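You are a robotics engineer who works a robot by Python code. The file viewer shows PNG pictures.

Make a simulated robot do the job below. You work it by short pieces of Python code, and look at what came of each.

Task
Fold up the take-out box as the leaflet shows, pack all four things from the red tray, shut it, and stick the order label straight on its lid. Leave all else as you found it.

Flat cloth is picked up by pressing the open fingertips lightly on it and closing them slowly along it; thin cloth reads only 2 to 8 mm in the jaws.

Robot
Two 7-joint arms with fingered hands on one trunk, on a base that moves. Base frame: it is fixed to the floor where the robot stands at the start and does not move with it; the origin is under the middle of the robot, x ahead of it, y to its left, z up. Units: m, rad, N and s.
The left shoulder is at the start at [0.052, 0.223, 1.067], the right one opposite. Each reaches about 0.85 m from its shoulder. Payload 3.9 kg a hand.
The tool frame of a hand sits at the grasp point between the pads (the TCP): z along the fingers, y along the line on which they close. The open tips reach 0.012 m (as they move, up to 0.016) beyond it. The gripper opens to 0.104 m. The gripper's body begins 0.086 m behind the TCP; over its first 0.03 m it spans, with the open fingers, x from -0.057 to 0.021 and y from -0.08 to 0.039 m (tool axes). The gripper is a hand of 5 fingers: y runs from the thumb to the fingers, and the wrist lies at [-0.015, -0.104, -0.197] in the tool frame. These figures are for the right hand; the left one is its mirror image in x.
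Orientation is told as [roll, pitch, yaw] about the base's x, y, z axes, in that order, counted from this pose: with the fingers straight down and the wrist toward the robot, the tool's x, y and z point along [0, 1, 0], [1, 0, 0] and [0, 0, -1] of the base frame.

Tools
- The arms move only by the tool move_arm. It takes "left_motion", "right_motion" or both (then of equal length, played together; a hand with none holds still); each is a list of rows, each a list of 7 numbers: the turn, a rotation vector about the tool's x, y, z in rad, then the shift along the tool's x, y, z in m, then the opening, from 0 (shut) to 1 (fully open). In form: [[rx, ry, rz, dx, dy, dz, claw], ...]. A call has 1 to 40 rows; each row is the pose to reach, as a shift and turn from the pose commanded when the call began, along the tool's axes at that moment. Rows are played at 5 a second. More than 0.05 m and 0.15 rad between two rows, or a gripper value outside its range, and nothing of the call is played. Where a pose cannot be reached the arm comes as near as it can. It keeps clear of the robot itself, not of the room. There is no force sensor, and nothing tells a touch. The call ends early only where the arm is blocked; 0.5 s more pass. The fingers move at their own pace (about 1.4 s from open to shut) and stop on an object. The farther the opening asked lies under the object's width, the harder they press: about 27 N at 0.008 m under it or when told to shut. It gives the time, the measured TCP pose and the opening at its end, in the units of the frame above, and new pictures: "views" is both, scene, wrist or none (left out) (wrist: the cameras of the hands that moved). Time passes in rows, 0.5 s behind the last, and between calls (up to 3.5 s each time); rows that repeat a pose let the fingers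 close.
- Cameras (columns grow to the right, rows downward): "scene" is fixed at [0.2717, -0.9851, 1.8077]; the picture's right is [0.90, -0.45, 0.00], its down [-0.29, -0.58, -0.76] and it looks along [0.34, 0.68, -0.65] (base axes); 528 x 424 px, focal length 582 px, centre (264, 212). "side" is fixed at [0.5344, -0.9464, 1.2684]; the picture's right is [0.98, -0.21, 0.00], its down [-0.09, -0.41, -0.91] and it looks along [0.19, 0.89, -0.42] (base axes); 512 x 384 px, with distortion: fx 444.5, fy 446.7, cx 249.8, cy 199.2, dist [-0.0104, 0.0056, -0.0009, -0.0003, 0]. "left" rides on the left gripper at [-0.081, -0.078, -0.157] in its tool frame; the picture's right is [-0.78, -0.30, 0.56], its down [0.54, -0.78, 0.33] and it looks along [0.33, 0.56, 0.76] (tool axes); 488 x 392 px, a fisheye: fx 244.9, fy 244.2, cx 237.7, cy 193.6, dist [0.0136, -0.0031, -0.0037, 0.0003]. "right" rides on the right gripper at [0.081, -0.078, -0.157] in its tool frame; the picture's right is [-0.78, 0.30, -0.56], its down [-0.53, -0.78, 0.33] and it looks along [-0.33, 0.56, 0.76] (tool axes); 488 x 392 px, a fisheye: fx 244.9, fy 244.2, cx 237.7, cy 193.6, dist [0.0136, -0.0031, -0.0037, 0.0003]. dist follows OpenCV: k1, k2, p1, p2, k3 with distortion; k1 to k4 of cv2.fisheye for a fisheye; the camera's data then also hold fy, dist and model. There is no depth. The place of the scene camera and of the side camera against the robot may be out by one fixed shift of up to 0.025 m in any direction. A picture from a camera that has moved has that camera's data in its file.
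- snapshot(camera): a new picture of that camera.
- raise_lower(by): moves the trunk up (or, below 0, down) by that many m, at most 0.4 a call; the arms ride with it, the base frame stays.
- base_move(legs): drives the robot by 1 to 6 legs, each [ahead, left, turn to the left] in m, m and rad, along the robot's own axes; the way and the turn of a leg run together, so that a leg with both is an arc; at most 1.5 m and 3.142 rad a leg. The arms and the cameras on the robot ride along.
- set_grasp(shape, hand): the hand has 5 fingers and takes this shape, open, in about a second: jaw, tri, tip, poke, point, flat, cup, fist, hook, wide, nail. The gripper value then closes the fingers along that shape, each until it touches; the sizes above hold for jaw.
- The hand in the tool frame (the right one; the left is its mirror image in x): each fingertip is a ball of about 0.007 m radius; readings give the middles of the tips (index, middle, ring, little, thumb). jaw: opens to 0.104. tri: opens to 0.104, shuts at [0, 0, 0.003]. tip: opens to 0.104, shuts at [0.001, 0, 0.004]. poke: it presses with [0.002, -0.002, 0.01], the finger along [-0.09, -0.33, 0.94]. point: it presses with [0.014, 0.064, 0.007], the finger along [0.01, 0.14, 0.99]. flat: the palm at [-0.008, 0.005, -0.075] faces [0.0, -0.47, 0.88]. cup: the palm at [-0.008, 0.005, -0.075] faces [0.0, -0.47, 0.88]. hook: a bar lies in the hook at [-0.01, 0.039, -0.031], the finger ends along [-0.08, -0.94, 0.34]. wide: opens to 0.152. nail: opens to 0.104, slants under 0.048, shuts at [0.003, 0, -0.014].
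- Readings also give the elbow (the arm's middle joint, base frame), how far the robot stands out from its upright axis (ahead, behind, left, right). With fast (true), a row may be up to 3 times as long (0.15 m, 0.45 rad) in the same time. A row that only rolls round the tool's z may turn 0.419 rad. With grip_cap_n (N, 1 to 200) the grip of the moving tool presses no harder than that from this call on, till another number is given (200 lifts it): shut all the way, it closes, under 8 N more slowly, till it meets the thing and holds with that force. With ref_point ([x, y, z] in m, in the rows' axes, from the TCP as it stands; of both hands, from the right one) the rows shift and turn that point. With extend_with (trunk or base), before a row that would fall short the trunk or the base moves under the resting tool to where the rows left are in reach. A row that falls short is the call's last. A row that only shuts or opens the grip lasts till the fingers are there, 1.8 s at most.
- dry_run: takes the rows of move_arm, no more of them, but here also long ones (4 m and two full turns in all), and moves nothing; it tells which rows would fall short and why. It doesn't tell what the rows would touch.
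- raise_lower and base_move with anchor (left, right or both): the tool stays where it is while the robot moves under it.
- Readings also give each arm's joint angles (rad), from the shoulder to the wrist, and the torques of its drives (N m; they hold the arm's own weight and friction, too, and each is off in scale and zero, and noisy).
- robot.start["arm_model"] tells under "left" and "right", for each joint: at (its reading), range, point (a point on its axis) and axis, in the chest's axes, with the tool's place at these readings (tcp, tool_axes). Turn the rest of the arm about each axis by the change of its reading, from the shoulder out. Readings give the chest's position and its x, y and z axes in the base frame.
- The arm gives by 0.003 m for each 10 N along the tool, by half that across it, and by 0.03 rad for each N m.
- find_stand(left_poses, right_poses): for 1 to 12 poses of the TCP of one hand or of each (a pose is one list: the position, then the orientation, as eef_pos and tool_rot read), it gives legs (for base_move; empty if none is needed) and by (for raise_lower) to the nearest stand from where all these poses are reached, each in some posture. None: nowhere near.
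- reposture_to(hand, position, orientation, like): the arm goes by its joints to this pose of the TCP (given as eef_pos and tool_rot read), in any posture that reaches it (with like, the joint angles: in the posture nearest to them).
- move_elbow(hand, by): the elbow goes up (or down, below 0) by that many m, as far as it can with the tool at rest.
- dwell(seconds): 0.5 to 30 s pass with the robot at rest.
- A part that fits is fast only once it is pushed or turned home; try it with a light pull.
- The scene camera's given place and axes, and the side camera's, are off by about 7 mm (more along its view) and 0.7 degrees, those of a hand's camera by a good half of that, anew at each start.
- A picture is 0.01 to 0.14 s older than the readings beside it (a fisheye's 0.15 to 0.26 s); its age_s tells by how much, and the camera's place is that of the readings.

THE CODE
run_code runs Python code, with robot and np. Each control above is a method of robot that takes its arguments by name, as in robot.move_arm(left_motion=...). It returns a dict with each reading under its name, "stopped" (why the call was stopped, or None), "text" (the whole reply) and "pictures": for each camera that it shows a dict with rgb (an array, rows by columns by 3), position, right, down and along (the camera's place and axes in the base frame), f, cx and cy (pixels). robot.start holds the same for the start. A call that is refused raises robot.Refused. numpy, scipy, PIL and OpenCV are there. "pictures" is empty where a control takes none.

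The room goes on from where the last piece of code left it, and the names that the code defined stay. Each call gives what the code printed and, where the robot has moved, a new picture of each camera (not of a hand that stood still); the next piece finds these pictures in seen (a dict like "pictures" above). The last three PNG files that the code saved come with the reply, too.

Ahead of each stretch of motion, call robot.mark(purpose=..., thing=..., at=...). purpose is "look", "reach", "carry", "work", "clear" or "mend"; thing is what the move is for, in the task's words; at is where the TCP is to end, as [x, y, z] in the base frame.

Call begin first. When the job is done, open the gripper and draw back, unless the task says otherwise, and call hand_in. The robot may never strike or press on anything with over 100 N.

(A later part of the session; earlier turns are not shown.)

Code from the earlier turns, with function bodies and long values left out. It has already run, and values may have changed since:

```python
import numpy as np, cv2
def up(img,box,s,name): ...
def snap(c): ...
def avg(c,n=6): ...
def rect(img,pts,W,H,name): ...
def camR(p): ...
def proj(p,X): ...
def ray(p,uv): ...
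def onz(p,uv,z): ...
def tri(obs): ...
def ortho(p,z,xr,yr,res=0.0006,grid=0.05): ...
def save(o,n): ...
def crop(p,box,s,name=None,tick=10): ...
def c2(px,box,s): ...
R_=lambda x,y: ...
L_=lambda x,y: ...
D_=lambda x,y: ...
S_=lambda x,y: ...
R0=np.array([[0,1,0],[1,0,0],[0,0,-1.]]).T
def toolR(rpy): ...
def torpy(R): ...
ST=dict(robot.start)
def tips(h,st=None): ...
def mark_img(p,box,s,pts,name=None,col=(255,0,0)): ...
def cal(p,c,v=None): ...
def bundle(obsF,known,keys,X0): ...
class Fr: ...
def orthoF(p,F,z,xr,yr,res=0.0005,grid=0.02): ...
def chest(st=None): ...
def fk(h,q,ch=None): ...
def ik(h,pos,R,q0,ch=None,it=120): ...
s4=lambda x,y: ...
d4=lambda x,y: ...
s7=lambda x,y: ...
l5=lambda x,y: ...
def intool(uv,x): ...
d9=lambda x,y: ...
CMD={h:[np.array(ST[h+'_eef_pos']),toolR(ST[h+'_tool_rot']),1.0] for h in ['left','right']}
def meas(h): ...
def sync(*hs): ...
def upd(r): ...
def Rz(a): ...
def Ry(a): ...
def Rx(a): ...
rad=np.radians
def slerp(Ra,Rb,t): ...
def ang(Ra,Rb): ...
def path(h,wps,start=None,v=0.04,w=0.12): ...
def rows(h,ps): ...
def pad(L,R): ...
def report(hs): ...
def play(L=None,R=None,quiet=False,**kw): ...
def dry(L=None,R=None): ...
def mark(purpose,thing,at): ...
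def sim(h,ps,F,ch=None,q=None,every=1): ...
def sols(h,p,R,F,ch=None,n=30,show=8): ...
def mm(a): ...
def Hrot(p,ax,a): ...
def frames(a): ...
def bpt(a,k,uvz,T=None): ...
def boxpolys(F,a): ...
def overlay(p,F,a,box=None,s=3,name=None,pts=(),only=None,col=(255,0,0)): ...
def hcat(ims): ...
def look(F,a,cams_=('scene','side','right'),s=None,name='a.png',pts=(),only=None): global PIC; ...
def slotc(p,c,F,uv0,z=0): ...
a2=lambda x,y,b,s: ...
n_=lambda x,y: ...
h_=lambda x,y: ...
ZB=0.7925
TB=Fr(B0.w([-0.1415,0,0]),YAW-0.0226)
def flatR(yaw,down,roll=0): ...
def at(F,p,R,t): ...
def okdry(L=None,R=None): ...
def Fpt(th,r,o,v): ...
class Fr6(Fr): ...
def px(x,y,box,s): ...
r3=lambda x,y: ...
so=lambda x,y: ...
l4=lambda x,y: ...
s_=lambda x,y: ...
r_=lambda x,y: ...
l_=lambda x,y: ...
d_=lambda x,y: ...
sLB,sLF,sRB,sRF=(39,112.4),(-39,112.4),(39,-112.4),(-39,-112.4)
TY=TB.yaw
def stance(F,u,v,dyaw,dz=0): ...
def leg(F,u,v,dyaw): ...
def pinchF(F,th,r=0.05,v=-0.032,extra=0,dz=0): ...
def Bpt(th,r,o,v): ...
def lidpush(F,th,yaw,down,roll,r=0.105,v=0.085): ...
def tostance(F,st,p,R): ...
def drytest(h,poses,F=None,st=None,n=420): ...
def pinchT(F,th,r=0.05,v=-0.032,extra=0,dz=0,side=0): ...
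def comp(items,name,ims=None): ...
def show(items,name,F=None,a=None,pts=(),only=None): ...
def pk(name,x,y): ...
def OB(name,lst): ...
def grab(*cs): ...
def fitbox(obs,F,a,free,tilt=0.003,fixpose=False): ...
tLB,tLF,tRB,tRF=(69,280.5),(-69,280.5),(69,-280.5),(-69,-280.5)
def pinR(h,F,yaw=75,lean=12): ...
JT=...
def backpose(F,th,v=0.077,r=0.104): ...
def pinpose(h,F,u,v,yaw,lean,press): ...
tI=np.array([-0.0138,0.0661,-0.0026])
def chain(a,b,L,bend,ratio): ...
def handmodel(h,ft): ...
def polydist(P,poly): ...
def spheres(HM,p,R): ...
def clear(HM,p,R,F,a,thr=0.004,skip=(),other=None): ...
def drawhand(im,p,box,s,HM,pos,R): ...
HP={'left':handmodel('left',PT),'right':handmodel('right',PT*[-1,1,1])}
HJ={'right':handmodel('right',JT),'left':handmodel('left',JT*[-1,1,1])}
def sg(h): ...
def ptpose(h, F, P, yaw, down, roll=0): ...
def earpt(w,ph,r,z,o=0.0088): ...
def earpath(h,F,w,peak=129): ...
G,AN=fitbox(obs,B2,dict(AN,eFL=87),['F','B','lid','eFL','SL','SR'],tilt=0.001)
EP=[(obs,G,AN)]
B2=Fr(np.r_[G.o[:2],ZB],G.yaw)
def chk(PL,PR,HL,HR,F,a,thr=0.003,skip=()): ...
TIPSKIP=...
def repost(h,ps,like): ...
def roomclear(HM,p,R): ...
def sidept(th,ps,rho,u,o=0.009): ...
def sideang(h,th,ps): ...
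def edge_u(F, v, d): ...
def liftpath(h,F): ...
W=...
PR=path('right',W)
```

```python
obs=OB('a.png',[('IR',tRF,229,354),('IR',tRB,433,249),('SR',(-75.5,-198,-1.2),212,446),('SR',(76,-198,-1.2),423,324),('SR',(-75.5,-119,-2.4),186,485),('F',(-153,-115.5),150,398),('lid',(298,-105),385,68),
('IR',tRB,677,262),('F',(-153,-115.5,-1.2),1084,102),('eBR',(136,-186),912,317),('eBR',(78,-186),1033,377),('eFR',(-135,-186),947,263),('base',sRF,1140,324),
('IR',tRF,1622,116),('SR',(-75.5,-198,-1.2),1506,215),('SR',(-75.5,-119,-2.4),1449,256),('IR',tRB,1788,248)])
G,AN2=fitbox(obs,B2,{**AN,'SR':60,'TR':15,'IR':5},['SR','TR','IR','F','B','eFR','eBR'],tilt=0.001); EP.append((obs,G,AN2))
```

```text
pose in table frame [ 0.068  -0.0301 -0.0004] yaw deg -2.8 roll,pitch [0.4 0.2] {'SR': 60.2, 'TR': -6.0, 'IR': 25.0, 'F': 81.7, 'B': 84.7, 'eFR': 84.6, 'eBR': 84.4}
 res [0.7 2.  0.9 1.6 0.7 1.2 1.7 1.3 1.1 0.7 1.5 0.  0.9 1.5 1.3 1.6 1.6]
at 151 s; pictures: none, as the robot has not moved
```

```python
B2=Fr(TB.w([0.067,-0.0295,0]),TY+rad(-2.6)); AN.update(F=82.5,B=85,eFR=84,eBR=84)
JS=np.array([[0.006,0.007,0.004],[-0.011,0.007,0.004],[-0.027,0.008,0],[-0.042,0.01,-0.012],[0,-0.008,0.003]])
def jt(h,c): return (JS+(JT-JS)*c)*([1,1,1] if h=='right' else [-1,1,1])
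_HC={}
def HJc(h,c):
    k=(h,round(c*20)); 
    if k not in _HC: _HC[k]=handmodel(h,jt(h,k[1]/20))
    return _HC[k]
def jawside(h,F,fp,beta,c):
    """index tip at fp (left-side convention), jaw across the side wall, tool tilted inward by beta"""
    g=sg(h); R=F.R@Rz(-g*rad(90))@Ry(-rad(beta))@R0; t=jt(h,c)[0]*[0,1,1]
    return (at(F,np.array(fp)*[1,g,1],R,t),R,c)
def rollpath(h,F,u=-0.014):
    W=[]
    for th,ps,rho,beta,c in [(52,10,.058,52,.8),(62,21,.056,52,.8),(76,30,.054,52,.8),(89,38,.052,52,.78),(90,55,.05,50,.76)]:
        W.append(((th,ps),jawside(h,F,sidept(th,ps,rho,u,0.0085),beta,c)))
    for ps,rho,zt in [(72,.05,.046),(88,.05,.044),(104,.05,.042),(120,.05,.040),(135,.049,.038),(149,.048,.036),(161,.047,.034),(171,.046,.033)]:
        f=sidept(90,ps,rho,u,0.0085); d=np.array([0.1277-f[1],f[2]-zt]); c=(np.linalg.norm(d)-0.015)/0.1026
        W.append(((90,ps),jawside(h,F,f,np.degrees(np.arctan2(d[1],d[0])),c)))
    return W
def pinpose(h,F,u,v,yaw,lean,press,c=1):
    R=pinR(h,F,yaw,lean); t=jt(h,c); m=(t[0]+t[4])/2
    return (F.w([u,v,0.0075-press])-R@m,R,c)
pin3=pinpose('left',B2,0.0,0.048,88,6,0.007,0.7)
print(clear(HJc('left',.7),pin3[0],pin3[1],B2,AN,0.008,TIPSKIP))
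W=rollpath('right',B2)
for (th,ps),w in W:
    a={**AN,**sideang('right',th,ps),'eFR':90,'eBR':90}
    print(th,ps,'c%.2f'%w[2],clear(HJc('right',w[2]),w[0],w[1],B2,a,0.003,other=(HJc('left',.7),pin3[0],pin3[1])),roomclear(HJc('right',w[2]),w[0],w[1])[0],{k:v for k,v in clear(HJc('left',.7),pin3[0],pin3[1],B2,a,0.012).items() if k[:2]=='IR'})
st_=jawside('right',B2,sidept(45,6,.058,-0.014),50,1)
q1=sim('right',[st_]+[w for _,w in W],B2,q=np.array([0.5,0.6,-0.3,1.2,2.0,-1.3,-1.7]),every=3)
q1,e,_=ik('right',st_[0],st_[1],[0.5,0.6,-0.3,1.2,2.0,-1.3,-1.7]); q0=np.array(ST['right_joint angles'])
for t in np.linspace(0,1,6):
    p,R,pts,_=fk('right',q0+(q1-q0)*t); print('  ',B2.l(p).round(3),clear(HJ['right'],p,R,B2,{**AN,**sideang('right',60,19)},0.012),roomclear(HJ['right'],p,R)[0])
```

```text
{'table:thumbT': -5}
52 10 c0.80 {'IR:indexT': 1, 'IR:middleM': 1, 'IR:middleT': 0, 'IR:ringT': 1} 0.108 {}
62 21 c0.80 {'IR:indexT': 0, 'IR:middleT': 0, 'IR:ringT': 2} 0.114 {}
76 30 c0.80 {'IR:indexT': 0, 'IR:middleT': 0} 0.115 {}
89 38 c0.78 {'IR:indexT': 1, 'IR:middleT': 0} 0.114 {}
90 55 c0.76 {'IR:indexT': 0, 'IR:middleT': 0} 0.113 {}
90 72 c0.68 {'SR:thumbT': 1, 'IR:indexT': 1, 'IR:middleT': 1} 0.115 {}
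90 88 c0.64 {'SR:thumbT': 1, 'IR:indexT': 1, 'IR:middleT': 1} 0.124 {}
90 104 c0.58 {'SR:thumbT': 1, 'IR:indexT': 1, 'IR:middleT': 1} 0.133 {}
90 120 c0.51 {'SR:thumbT': 0, 'IR:indexT': 0, 'IR:middleT': 0} 0.141 {}
90 135 c0.42 {'eFR:thumbT': 3, 'SR:thumbT': -1, 'IR:indexT': 0, 'IR:middleT': 0, 'IR:ringT': 3} 0.149 {}
90 149 c0.32 {'eFR:thumbT': 2, 'SR:thumbT': -1, 'IR:indexT': -1, 'IR:middleT': -1, 'IR:ringT': 2} 0.155 {}
90 161 c0.24 {'SR:thumbT': 0, 'IR:indexT': 1, 'IR:middleT': 1} 0.158 {}
90 171 c0.16 {'eFR:thumbT': 3, 'SR:thumbT': -1, 'IR:indexT': 0, 'IR:middleT': 0, 'IR:ringT': 2} 0.161 {}
0 e0.000 [ 0.67  0.62 -0.33  0.79  2.17 -1.77 -1.76] tcp [-0.014 -0.263  0.056] wr [ 0.001 -0.481  0.103] el [-0.285 -0.408  0.17 ]
3 e0.000 [ 0.57  0.55 -0.31  1.18  2.17 -1.51 -1.53] tcp [-0.014 -0.163  0.101] wr [ 0.001 -0.383  0.14 ] el [-0.302 -0.39   0.143]
6 e0.000 [ 0.57  0.48 -0.4   1.27  2.04 -1.37 -1.47] tcp [-0.014 -0.101  0.079] wr [ 0.001 -0.316  0.139] el [-0.297 -0.37   0.134]
9 e0.000 [ 0.71  0.56 -0.64  1.45  1.69 -1.28 -1.16] tcp [-0.014 -0.097  0.055] wr [ 0.001 -0.264  0.203] el [-0.273 -0.388  0.166]
12 e0.000 [ 0.82  0.57 -0.79  1.5   1.47 -1.33 -0.96] tcp [-0.014 -0.108  0.039] wr [ 0.001 -0.225  0.229] el [-0.251 -0.387  0.186]
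13 e0.000 [ 0.84  0.56 -0.81  1.5   1.43 -1.35 -0.93] tcp [-0.014 -0.112  0.037] wr [ 0.001 -0.219  0.233] el [-0.248 -0.386  0.189]
   [-0.04  -0.284  0.07 ] {} 0.119
   [-0.003 -0.263  0.096] {} 0.117
   [ 0.021 -0.248  0.113] {} 0.104
   [ 0.029 -0.246  0.114] {'IR:middleT': 11} 0.091
   [ 0.019 -0.253  0.095] {} 0.089
   [-0.014 -0.263  0.056] {'table:thumbT': 4} 0.1
at 151 s; pictures: none, as the robot has not moved
```

```python
st_=jawside('right',B2,sidept(45,6,.058,-0.014)+[0,0,0.016],46,1)
q1,e,_=ik('right',st_[0],st_[1],[0.6,0.6,-0.3,1.0,2.1,-1.5,-1.7])
mark('reach','right side wall of the take-out box',st_[0])
r=upd(robot.set_grasp(shape='jaw',hand='right')); CMD['right'][2]=1
repost('right',st_,q1)
PL=path('left',[pinpose('left',B2,0.0,0.033,88,6,-0.005,0.95)+(0.012,),pinpose('left',B2,0.0,0.042,88,6,-0.005,0.7)+(0.004,),pin3+(0.004,)])
PR=path('right',[W[0][1]+(0.005,)]); PR+=[PR[-1]]*max(0,len(PL)-len(PR)); print(len(PL),len(PR))
PR+=path('right',[w+(0.016,) for _,w in W[1:10]],start=PR[-1],w=0.1)
if okdry(PL,PR):
    mark('work','right side wall of the take-out box',PR[-1][0])
    play(PL,PR); print(B2.l(tips('right')).round(4),B2.l(tips('left')).round(4))
    grab(); show([('scene',(140,170,290,340),3),('left',(90,0,330,240),3),('right',(120,60,360,330),2)],'a.png',B2,{**AN,**sideang('right',90,135),'eFR':90,'eBR':90})
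```

```text
right pos [ 0.6189 -0.223   0.8675] err mm [-0.4 -1.5 -0.3] rot err [-0.    -0.002 -0.002] w 0.0967 q [ 0.66  0.68 -0.36  0.92  2.2  -1.7  -1.68]
9 9
left pos [0.5724 0.0855 0.8038] err mm [ 2.7 -3.2  7.7] rot err [ 0.002 -0.002  0.002] w 0.068 q [ 0.8   0.37 -0.82  1.44  1.21 -1.26 -0.92]
right pos [ 0.5846 -0.0593  0.8417] err mm [0.3 0.  1. ] rot err [ 0.003 -0.002 -0.004] w 0.0425 q [ 0.76  0.58 -0.71  1.48  1.61 -1.28 -1.07]
[[-0.02   -0.072   0.0517]
 [-0.0026 -0.0701  0.0522]
 [ 0.0134 -0.0733  0.0557]
 [ 0.0292 -0.0771  0.0676]
 [-0.0147 -0.126   0.0408]] [[0.0015 0.0046 0.0076]
 [0.0177 0.0016 0.0083]
 [0.0339 0.0009 0.0148]
 [0.0479 0.0012 0.0306]
 [0.0056 0.0847 0.0078]]
at 162 s; pictures: scene, right, left, side, a.png
```

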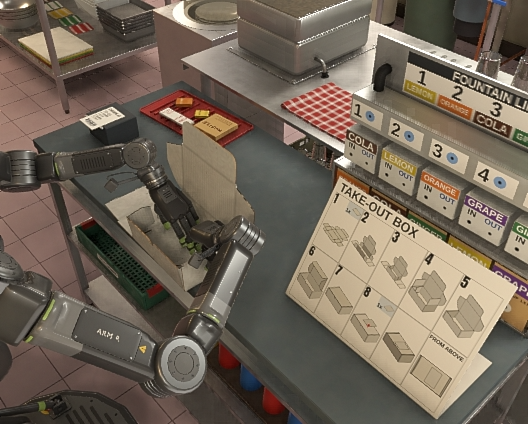

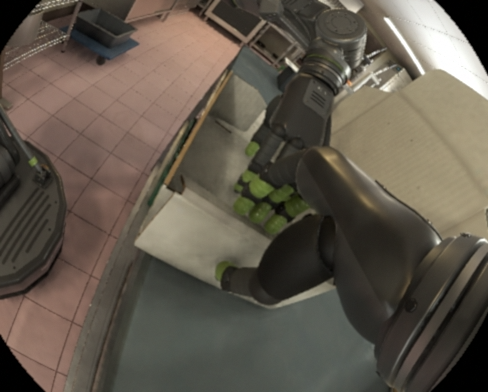

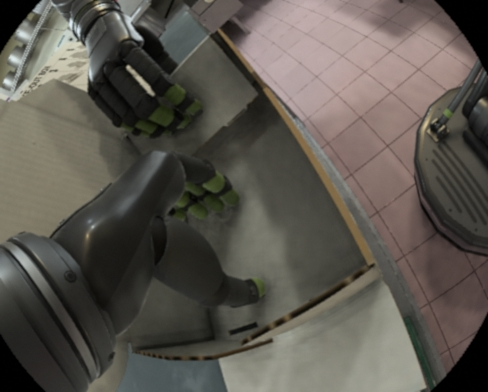

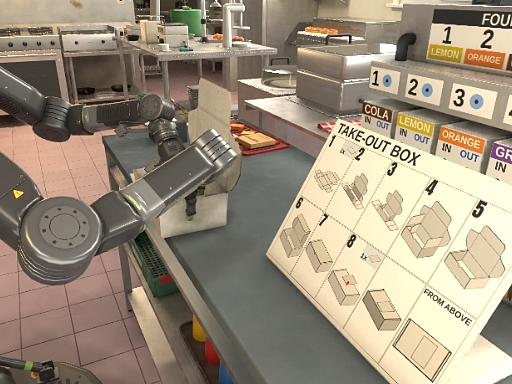

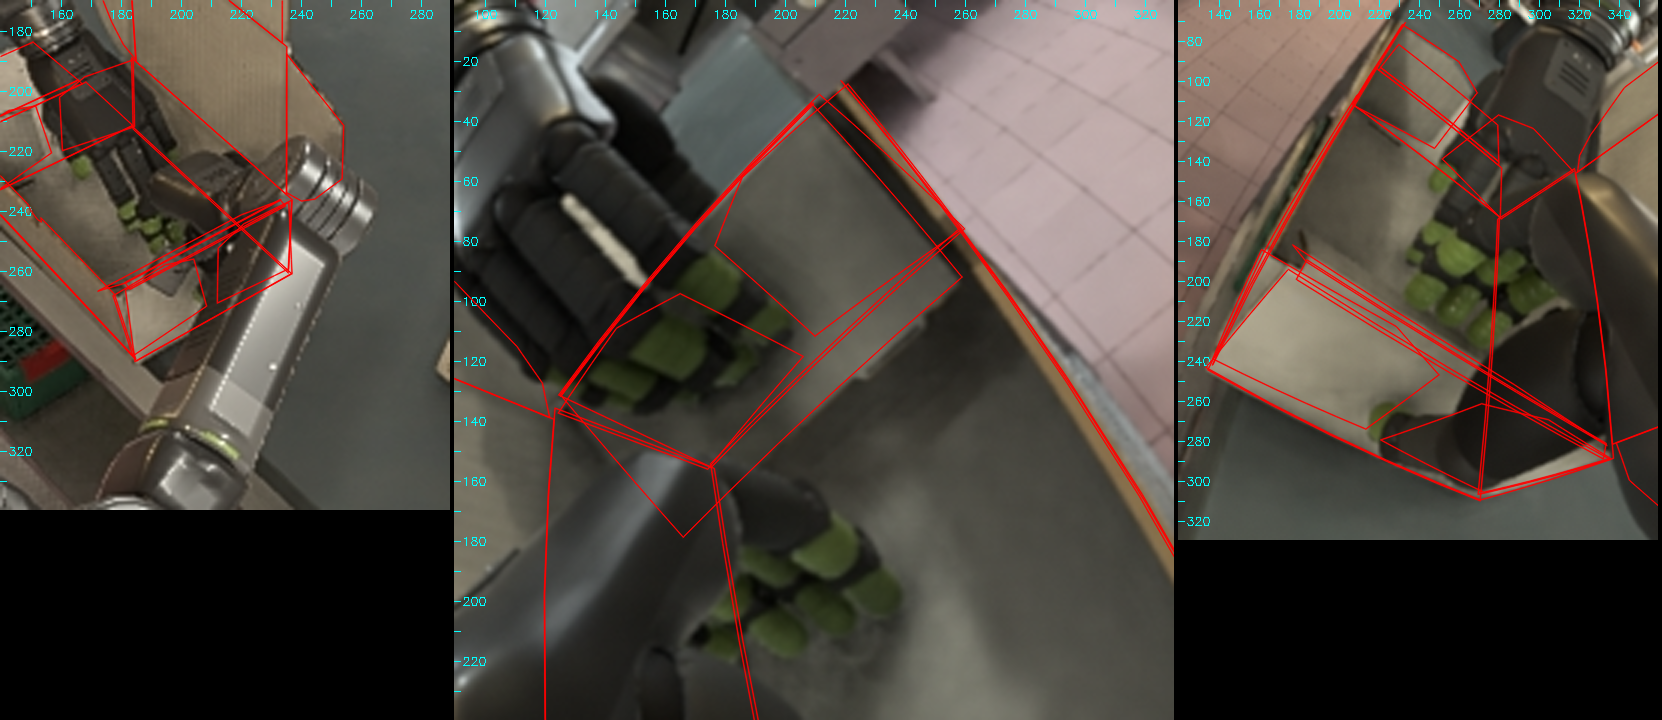

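```python
def squeezepose(h,F,c,u=-0.014,z=0.031):
    g=sg(h); R=F.R@Rz(-g*rad(90))@R0; return (F.w([u,g*0.1155,z+0.003]),R,c)
PR=path('right',[w+(0.01,) for _,w in W[10:]]+[squeezepose('right',B2,0.11)+(0.004,),squeezepose('right',B2,0.04)],w=0.08)
PR+=[PR[-1]]*2
mark('work','right side wall of the take-out box',PR[-1][0])
play(R=PR); print(B2.l(tips('right')).round(4))
grab(); show([('left',(110,0,300,190),5),('side',(140,170,250,250),6)],'a.png')
```

```text
right pos [ 0.5892 -0.076   0.8308] err mm [ 1.6 -1.5  4.3] rot err [-0.002 -0.001 -0.004] w 0.0168 q [ 0.84  0.58 -0.82  1.51  1.44 -1.35 -0.93]
[[-0.0189 -0.1066  0.0364]
 [-0.0017 -0.1056  0.0374]
 [ 0.0144 -0.1023  0.0392]
 [ 0.0291 -0.1025  0.0497]
 [-0.0145 -0.1246  0.0389]]
at 165 s; pictures: scene, right, side, a.png
```

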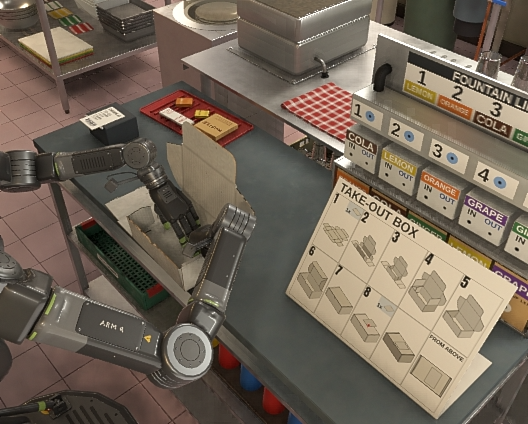

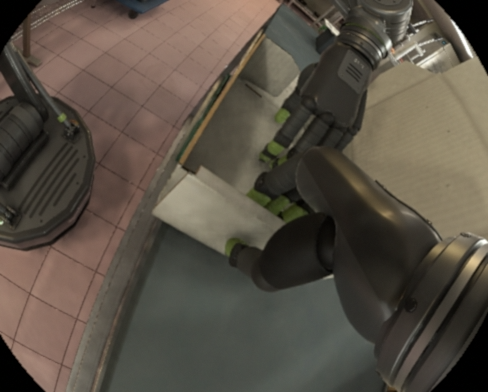

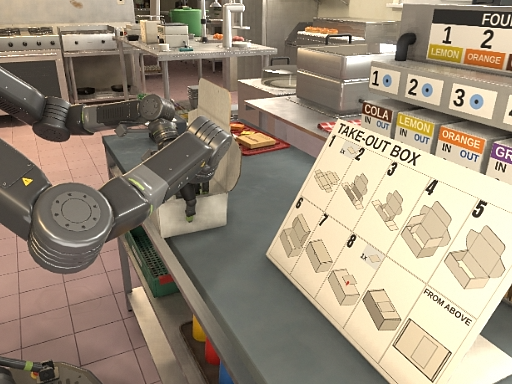

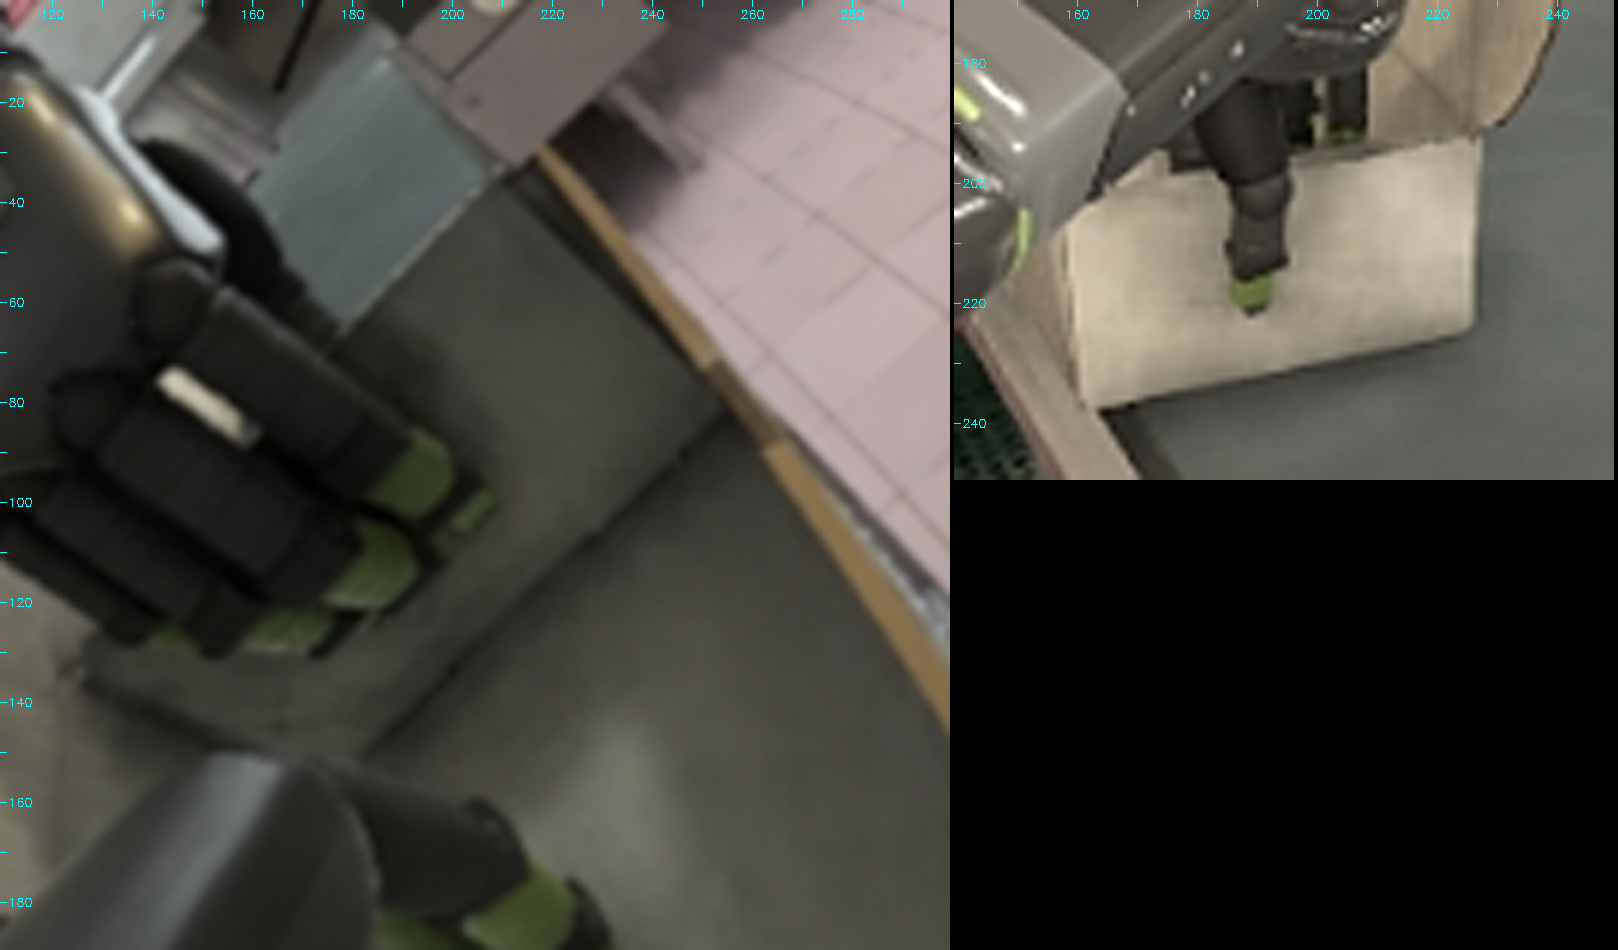

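```python
PR=[squeezepose('right',B2,0.15,z=0.035),squeezepose('right',B2,0.35,z=0.04),squeezepose('right',B2,0.5,z=0.05)]
PR+=[PR[-1]]
mark('clear','right side wall of the take-out box',PR[-1][0])
play(R=PR); print(B2.l(tips('right')).round(4))
grab(); show([('left',(110,0,300,190),4),('right',(130,100,330,300),4)],'a.png',B2,{**AN,'SR':90,'TR':90,'IR':90,'eFR':90,'eBR':90},only=['base','SR','IR','TR','F'])
```

```text
right pos [ 0.5876 -0.0735  0.8467] err mm [-0.   1.   1.2] rot err [ 0.001  0.    -0.001] w 0.0515 q [ 0.86  0.58 -0.82  1.53  1.44 -1.37 -0.9 ]
[[-0.0194 -0.0818  0.0496]
 [-0.0029 -0.0813  0.0499]
 [ 0.0136 -0.0814  0.0545]
 [ 0.0286 -0.0801  0.0657]
 [-0.0138 -0.1486  0.0509]]
at 167 s; pictures: scene, right, side, a.png
```

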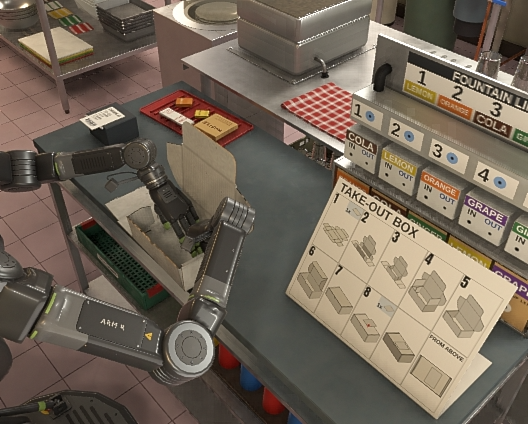

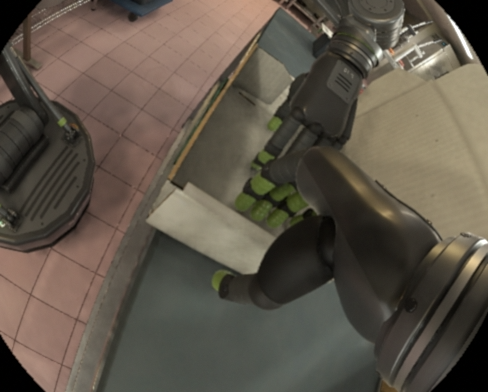

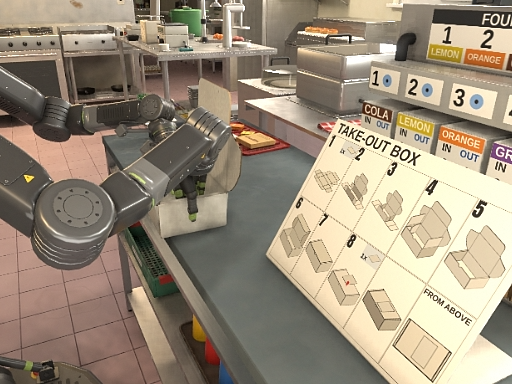

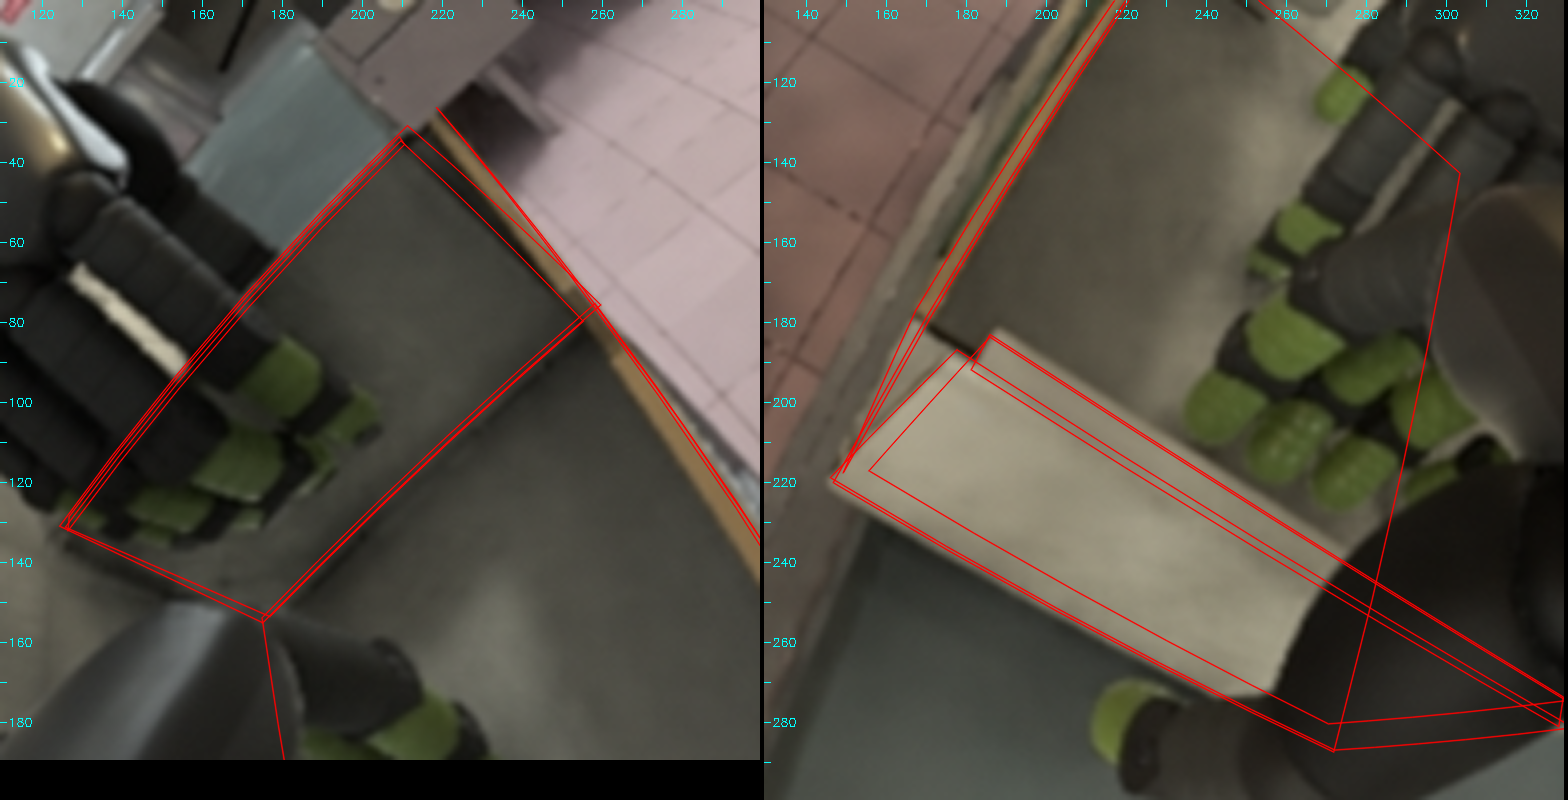

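```python
AN.update(SR=90,TR=90,IR=90,eFR=90,eBR=90)
B3=Fr(TB.w([0.052,-0.03,0]),TY+rad(1))
def lp(F,u,v,z,yaw=90,lean=0,c=0.7,h='left'): return pinpose(h,F,u,v,yaw,lean,0.0075-z,c)
PL=path('left',[lp(B2,-0.005,0.045,0.016,lean=3)+(0.015,),lp(B2,-0.058,0.045,0.014,lean=-1)+(0.02,),lp(B3,-0.064,0.045,0.014,lean=-1)+(0.007,),lp(B3,-0.035,0.043,0.035)+(0.02,),lp(B3,-0.025,0.045,0.11,lean=4)+(0.04,)])
n1=len(PL)
exL=ptpose('left',B3,[-0.095,0.215,0.10],-50,36)
PL+=path('left',[(B3.w([-0.06,0.16,0.115]),slerp(PL[-1][1],exL[1],0.5),0.7,0.04),exL+(0.04,)],start=PL[-1])
pin4=pinpose('right',B3,0.0,-0.046,88,6,0.007,0.7)
PR=path('right',[(B2.w([-0.014,-0.1155,0.11]),None,0.6,0.02)]); PR+=[PR[-1]]*(n1-len(PR)+1)
PR+=path('right',[lp(B3,-0.005,-0.046,0.108,88,6,0.7,'right')+(0.025,),lp(B3,0,-0.046,0.02,88,6,0.7,'right')+(0.03,),pin4+(0.007,)],start=PR[-1])
print(n1,len(PL),len(PR))
PLc,PRc=pad(PL,PR)
chk(PLc[:6],PRc[:6],HJc('left',.7),HJc('right',.6),B2,AN,skip=TIPSKIP); print('--'); chk(PLc[6:],PRc[6:],HJc('left',.7),HJc('right',.7),B3,AN,skip=TIPSKIP)
print(okdry(PL,PR))
```

```text
13 21 23
5 L {'F:indexM': 3, 'F:indexT': 2} R {}
--
2 L {'F:indexM': 2, 'F:indexT': 1} R {}
12 L {} R {'TR:thumbM': 2, 'TR:thumbT': 3, 'IR:thumbM': 1, 'IR:thumbT': 2}
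13 L {} R {'TR:thumbP': 0, 'TR:thumbM': 2, 'IR:thumbP': 0, 'IR:thumbM': 1, 'IR:thumbT': 2}
14 L {} R {'TR:thumbP': 1, 'IR:thumbP': 0, 'IR:thumbM': 1, 'IR:thumbT': 2}
15 L {} R {'IR:thumbP': 0, 'IR:thumbM': 1, 'IR:thumbT': 2, 'table:thumbT': 2}
16 L {} R {'IR:thumbP': 0, 'IR:thumbM': 1, 'IR:thumbT': 2, 'table:thumbT': -5}
True
at 167 s; pictures: scene, side
```

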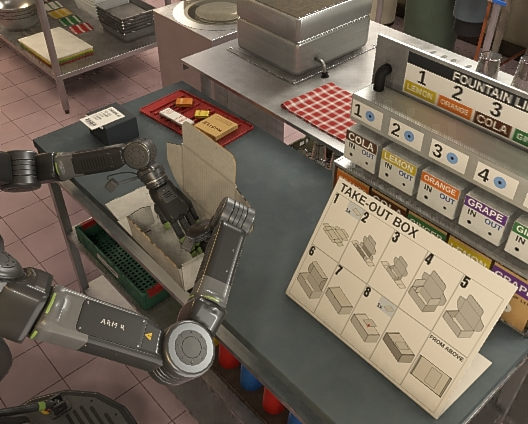

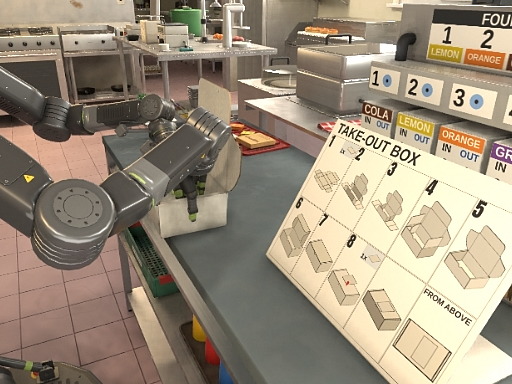

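```python
PL=path('left',[lp(B2,-0.005,0.045,0.016,lean=3)+(0.015,),lp(B2,-0.058,0.045,0.014,87,-1)+(0.02,),lp(B3,-0.065,0.045,0.014,87,-1)+(0.007,),lp(B3,-0.035,0.043,0.035)+(0.02,),lp(B3,-0.025,0.045,0.11,lean=4)+(0.04,)])
n1=len(PL)
PL+=path('left',[(B3.w([-0.06,0.16,0.115]),slerp(PL[-1][1],exL[1],0.5),0.7,0.04),exL+(0.04,)],start=PL[-1])
pin4=pinpose('right',B3,0.0,-0.04,88,6,0.007,0.6)
PR=path('right',[(B2.w([-0.014,-0.1155,0.11]),None,0.6,0.02)]); PR+=[PR[-1]]*(n1-len(PR)+1)
PR+=path('right',[lp(B3,-0.005,-0.04,0.108,88,6,0.6,'right')+(0.025,),lp(B3,0,-0.04,0.02,88,6,0.6,'right')+(0.03,),pin4+(0.007,)],start=PR[-1])
mark('work','take-out box',PL[n1-4][0])
play(PL,PR); print(B3.l(tips('right')).round(4))
r=upd(robot.set_grasp(shape='point',hand='left')); CMD['left'][2]=1
grab(); show([('scene',(90,170,260,320),4),('right',(100,0,340,392),2),('left',(130,0,400,290),2)],'a.png',B3,AN)
```

```text
left pos [0.3656 0.265  0.881 ] err mm [-1.  -1.1  0.3] rot err [ 0.001 -0.    -0.003] w 0.0972 q [-0.3   1.27  0.08  2.29  1.34 -0.79 -0.24]
right pos [0.5759 0.0023 0.8043] err mm [-0.3  2.7  8.1] rot err [-0.006 -0.007 -0.004] w 0.0636 q [ 0.83  0.44 -0.92  1.5   1.28 -1.21 -0.89]
[[-0.001   0.0012  0.0075]
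 [ 0.0164  0.0006  0.0097]
 [ 0.0324  0.0017  0.0148]
 [ 0.0473  0.0018  0.0283]
 [ 0.0021 -0.0766  0.0085]]
at 175 s; pictures: scene, right, left, side, a.png
```

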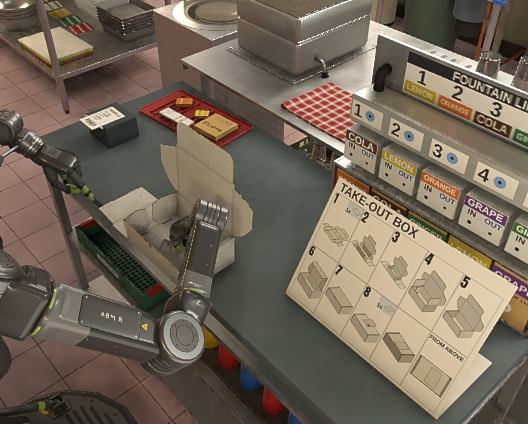

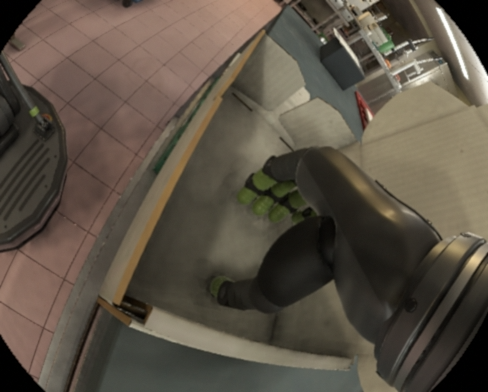

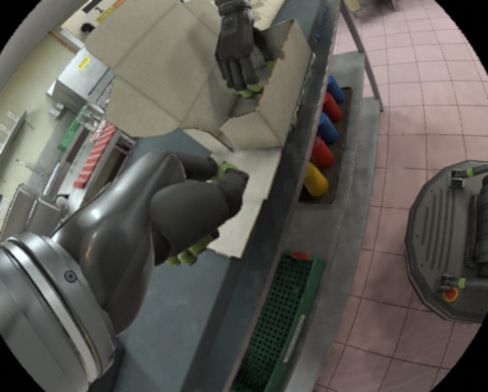

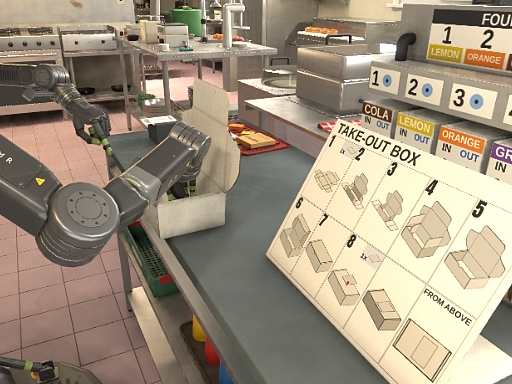

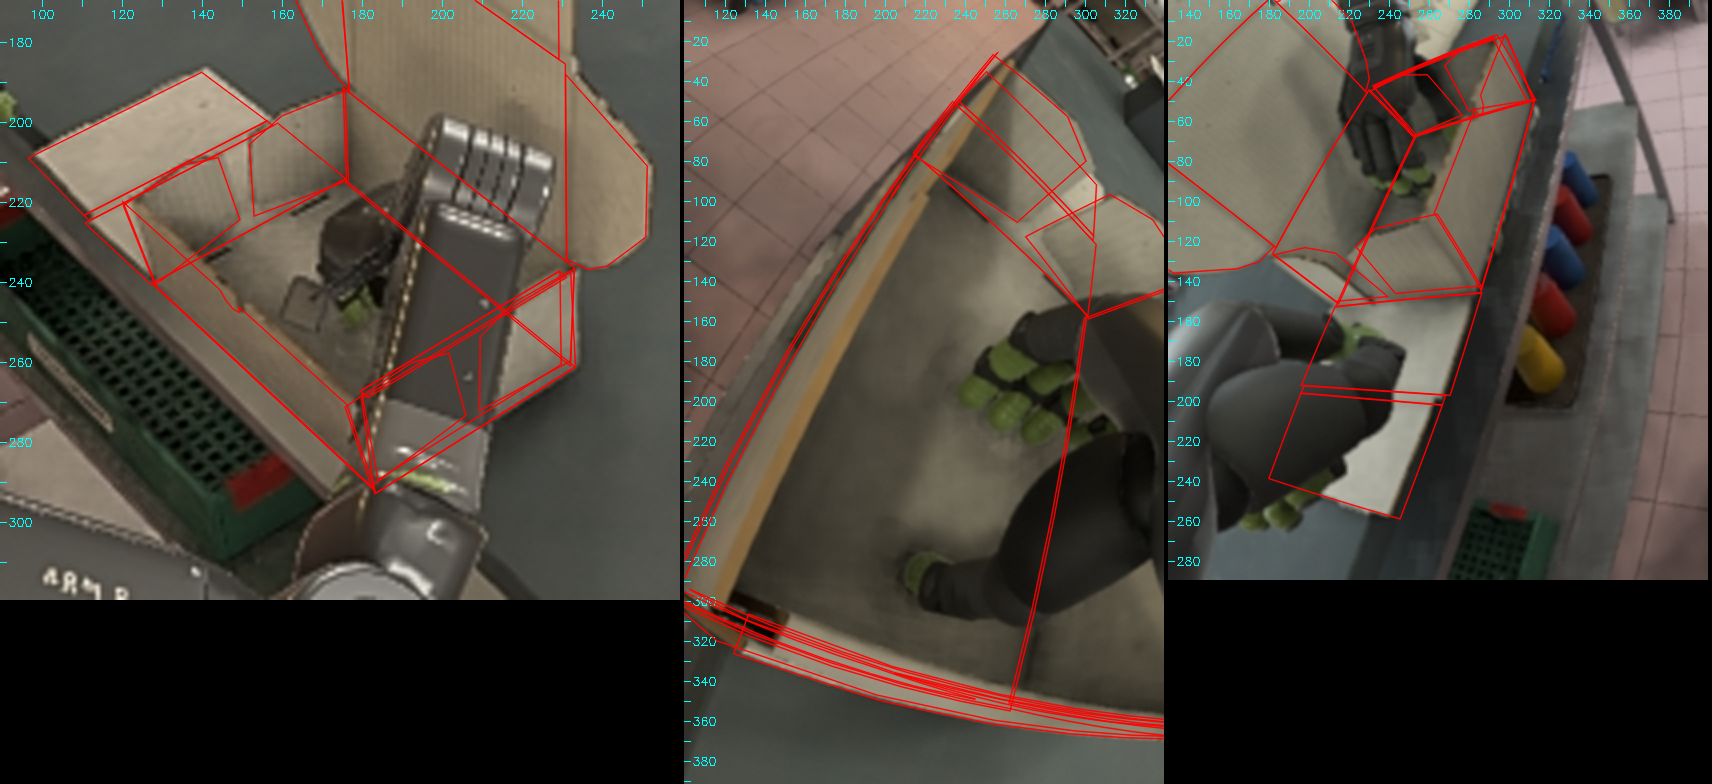

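```python
print(ST['left_fingertips'])
show([('scene',(90,170,260,320),4),('side',(140,160,250,250),6)],'a.png'); show([('right',(80,10,380,392),2),('left',(170,0,330,280),3)],'b.png')
```

```text
[[-0.0136, 0.0585, 0.0026], [0.0111, -0.0059, -0.0551], [0.026, -0.0105, -0.0576], [0.0383, -0.0096, -0.0613], [-0.0181, 0.0346, -0.0267]]
at 175 s; pictures: a.png, b.png
```

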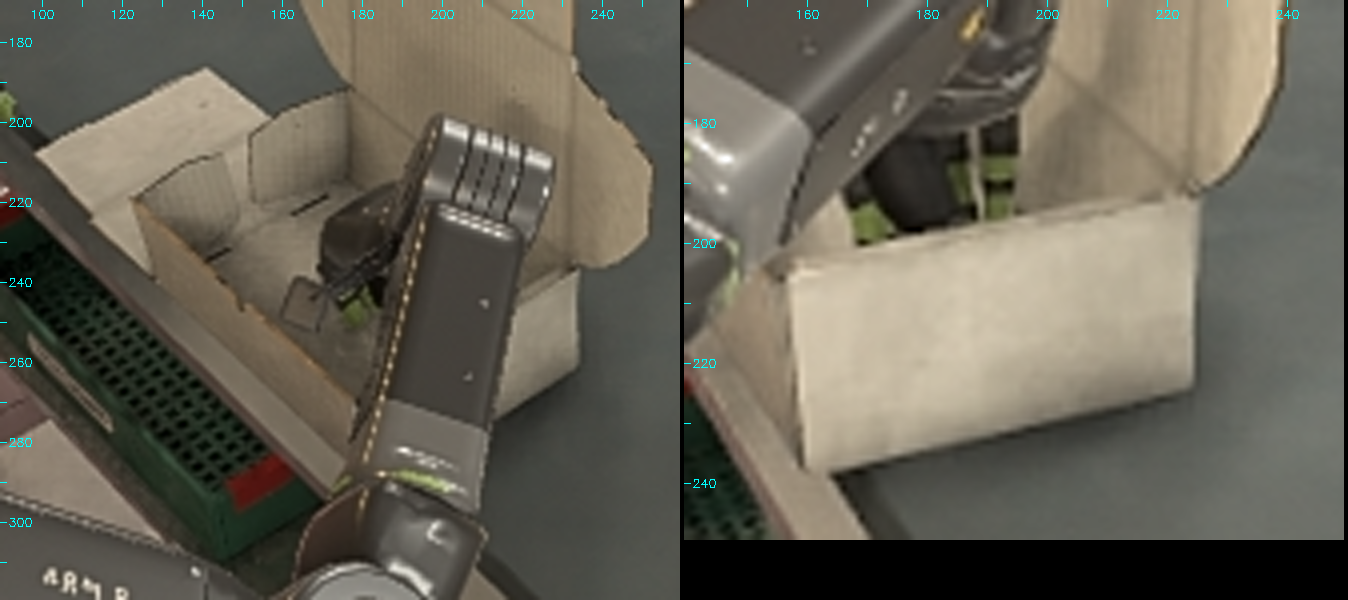

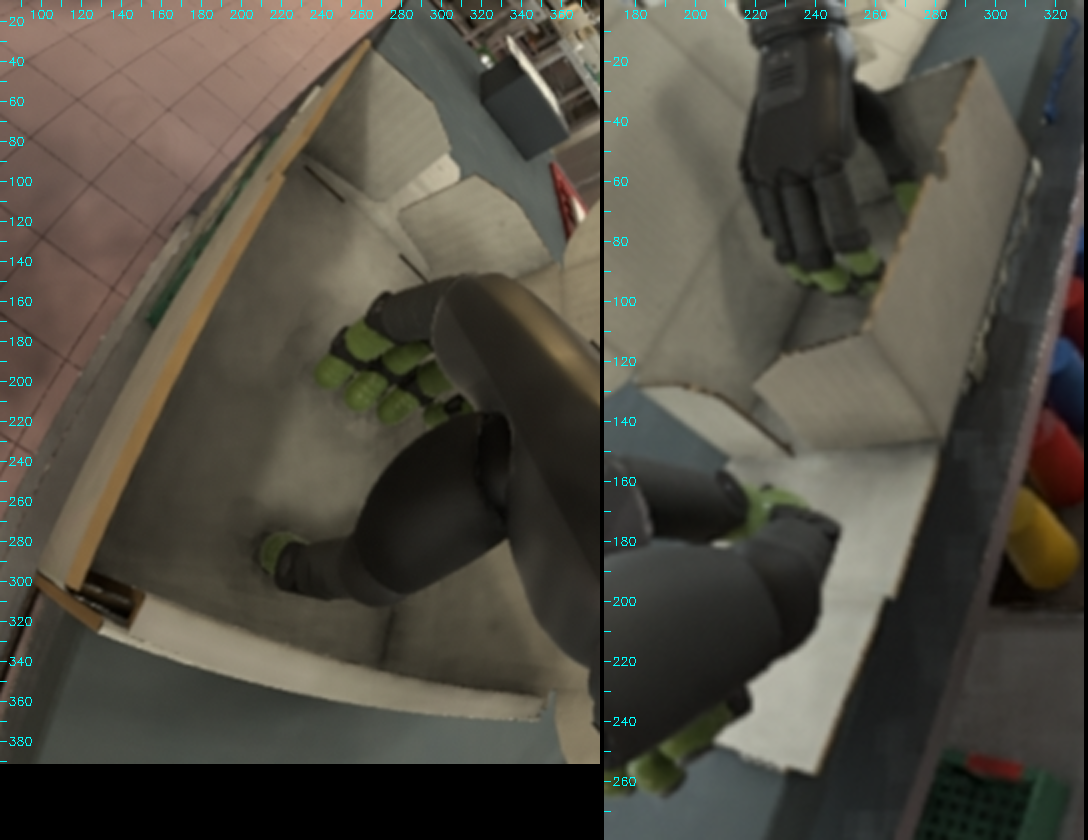

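```python
obs=OB('a.png',[('IL',tLB,206,67),('IL',tLF,34,152),('F',(-153,115.5,-1.2),134,200),('base',sLB,310,205),('SR',(76,-119,-2.4),579,366),('SR',(76,-198,-2.4),578,270),('flR',(266,-176.5),652,163),('lid',(298,-105),574,58),('SR',(76,-119,-2.4),1194,384),('SR',(-75.5,-119,-2.4),806,470),('SR',(76,-198,-2.4),1200,200)])+OB('b.png',[('base',sLF,324,184),('F',(-153,115.5,-1.2),368,41),('F',(-153,-115.5,-1.2),75,586),('SR',(-75.5,-198,-1.2),101,626),('SR',(-75.5,-119,-1.2),40,573),('eFL',(-135,186),451,151),('eFL',(-77.5,186),376,204),('eBL',(78,186),398,211),('eBL',(136,186),474,174),
('IL',tLF,817,773),('SL',(-75.5,198),895,598),('F',(-153,115.5,-1.2),866,332),('F',(-153,-115.5,-1.2),977,59),('eFL',(-135,186,-2.4),754,385),('eFL',(-77.5,186,-2.4),793,449)])
G,AN2=fitbox(obs,B3,AN,['F','B','eFL','eBL','SR','lid'],tilt=0.001); EP.append((obs,G,AN2))
```

```text
pose in table frame [ 0.0575 -0.0268 -0.0005] yaw deg 0.9 roll,pitch [ 0.4 -0. ] {'F': 84.8, 'B': 84.2, 'eFL': 84.0, 'eBL': 77.2, 'SR': 89.4, 'lid': 2.4}
 res [0.5 0.5 2.  0.9 0.9 0.1 0.5 1.1 1.  1.6 0.7 0.4 0.5 0.3 0.5 2.3 1.1 1.8
 2.1 1.4 2.4 1.  1.7 0.7 1.  7.4]
at 175 s; pictures: none, as the robot has not moved
```

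```python
B3=Fr(np.r_[G.o[:2],ZB],G.yaw); AN.update(F=85,B=84.5,eFL=84,eBL=78); sync('left'); CMD['left'][2]=1
W=liftpath('left',B3)
PL=path('left',[w for _,w in W[:2]]); PLall=path('left',[w for _,w in W])
print([roomclear(HP['left'],p,R)[1] for p,R,c in PLall[::3]])
if okdry(PLall):
    mark('reach','left side wall of the take-out box',PL[-1][0])
    play(PL); print(ST['left_fingertips'],TB.l(tips('left'))[0])
```

```text
edge -0.06368421194785069
[np.float64(0.26), np.float64(0.244), np.float64(0.246), np.float64(0.231), np.float64(0.23), np.float64(0.22), np.float64(0.237), np.float64(0.264), np.float64(0.291), np.float64(0.314)]
left pos [0.3774 0.2849 0.7185] err mm [ 0.2  0.5 -2.4] rot err [-0.003  0.001  0.002] w 0.0001 q [-0.45  0.16  0.31  1.68  2.12 -0.72 -1.95]
[[-0.0136, 0.0585, 0.0026], [0.0099, -0.0068, -0.0575], [0.0248, -0.0099, -0.0629], [0.0369, -0.0102, -0.0675], [-0.0178, 0.0311, -0.0271]] [-0.03240458  0.22812038 -0.03152806]
at 177 s; pictures: scene, left, side
```

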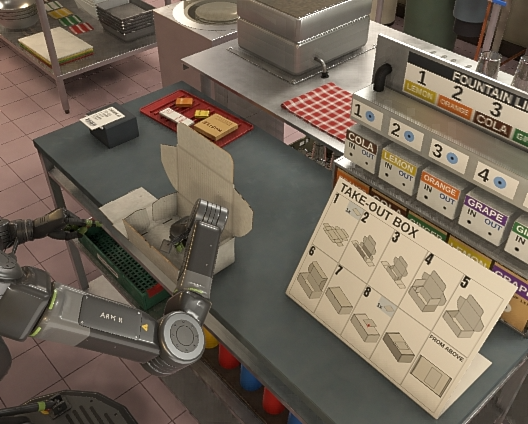

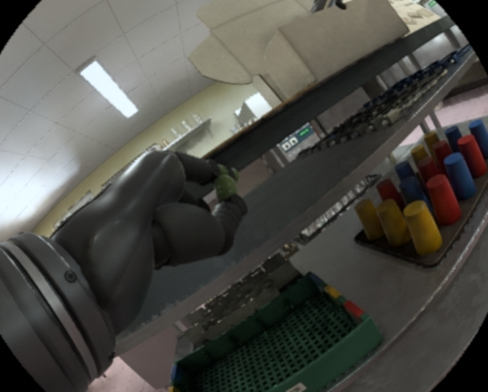

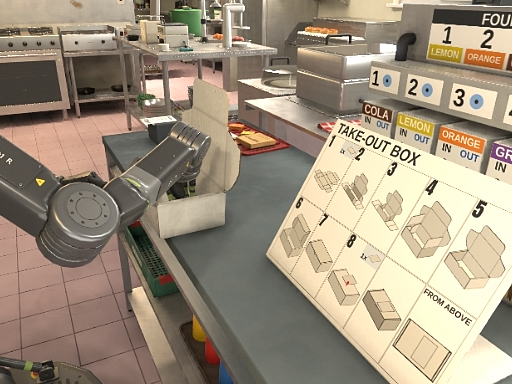

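```python
tI0=tI.copy(); tI=np.array([-0.0136,0.0595,0.002])
W=liftpath('left',B3)
PL=path('left',[w for _,w in W[2:]])
mark('work','left side wall of the take-out box',PL[-1][0])
play(PL); print(B3.l(tips('left'))[0].round(4),sidept(90,50,0.052,-0.045).round(4))
grab(); show([('scene',(100,150,260,300),4),('right',(160,0,400,240),3)],'a.png',B3,{**AN,**sideang('left',90,48),'eFL':90,'eBL':90})
```

```text
edge -0.06368421194785069
left pos [0.4686 0.1551 0.8979] err mm [ 1.3 -0.2 -0.8] rot err [-0.006  0.003  0.003] w 0.0959 q [ 1.96  0.99 -2.46  2.17  2.88  0.18 -1.38]
[-0.0421  0.079   0.1278] [-0.045   0.0818  0.1247]
at 182 s; pictures: scene, left, side, a.png
```

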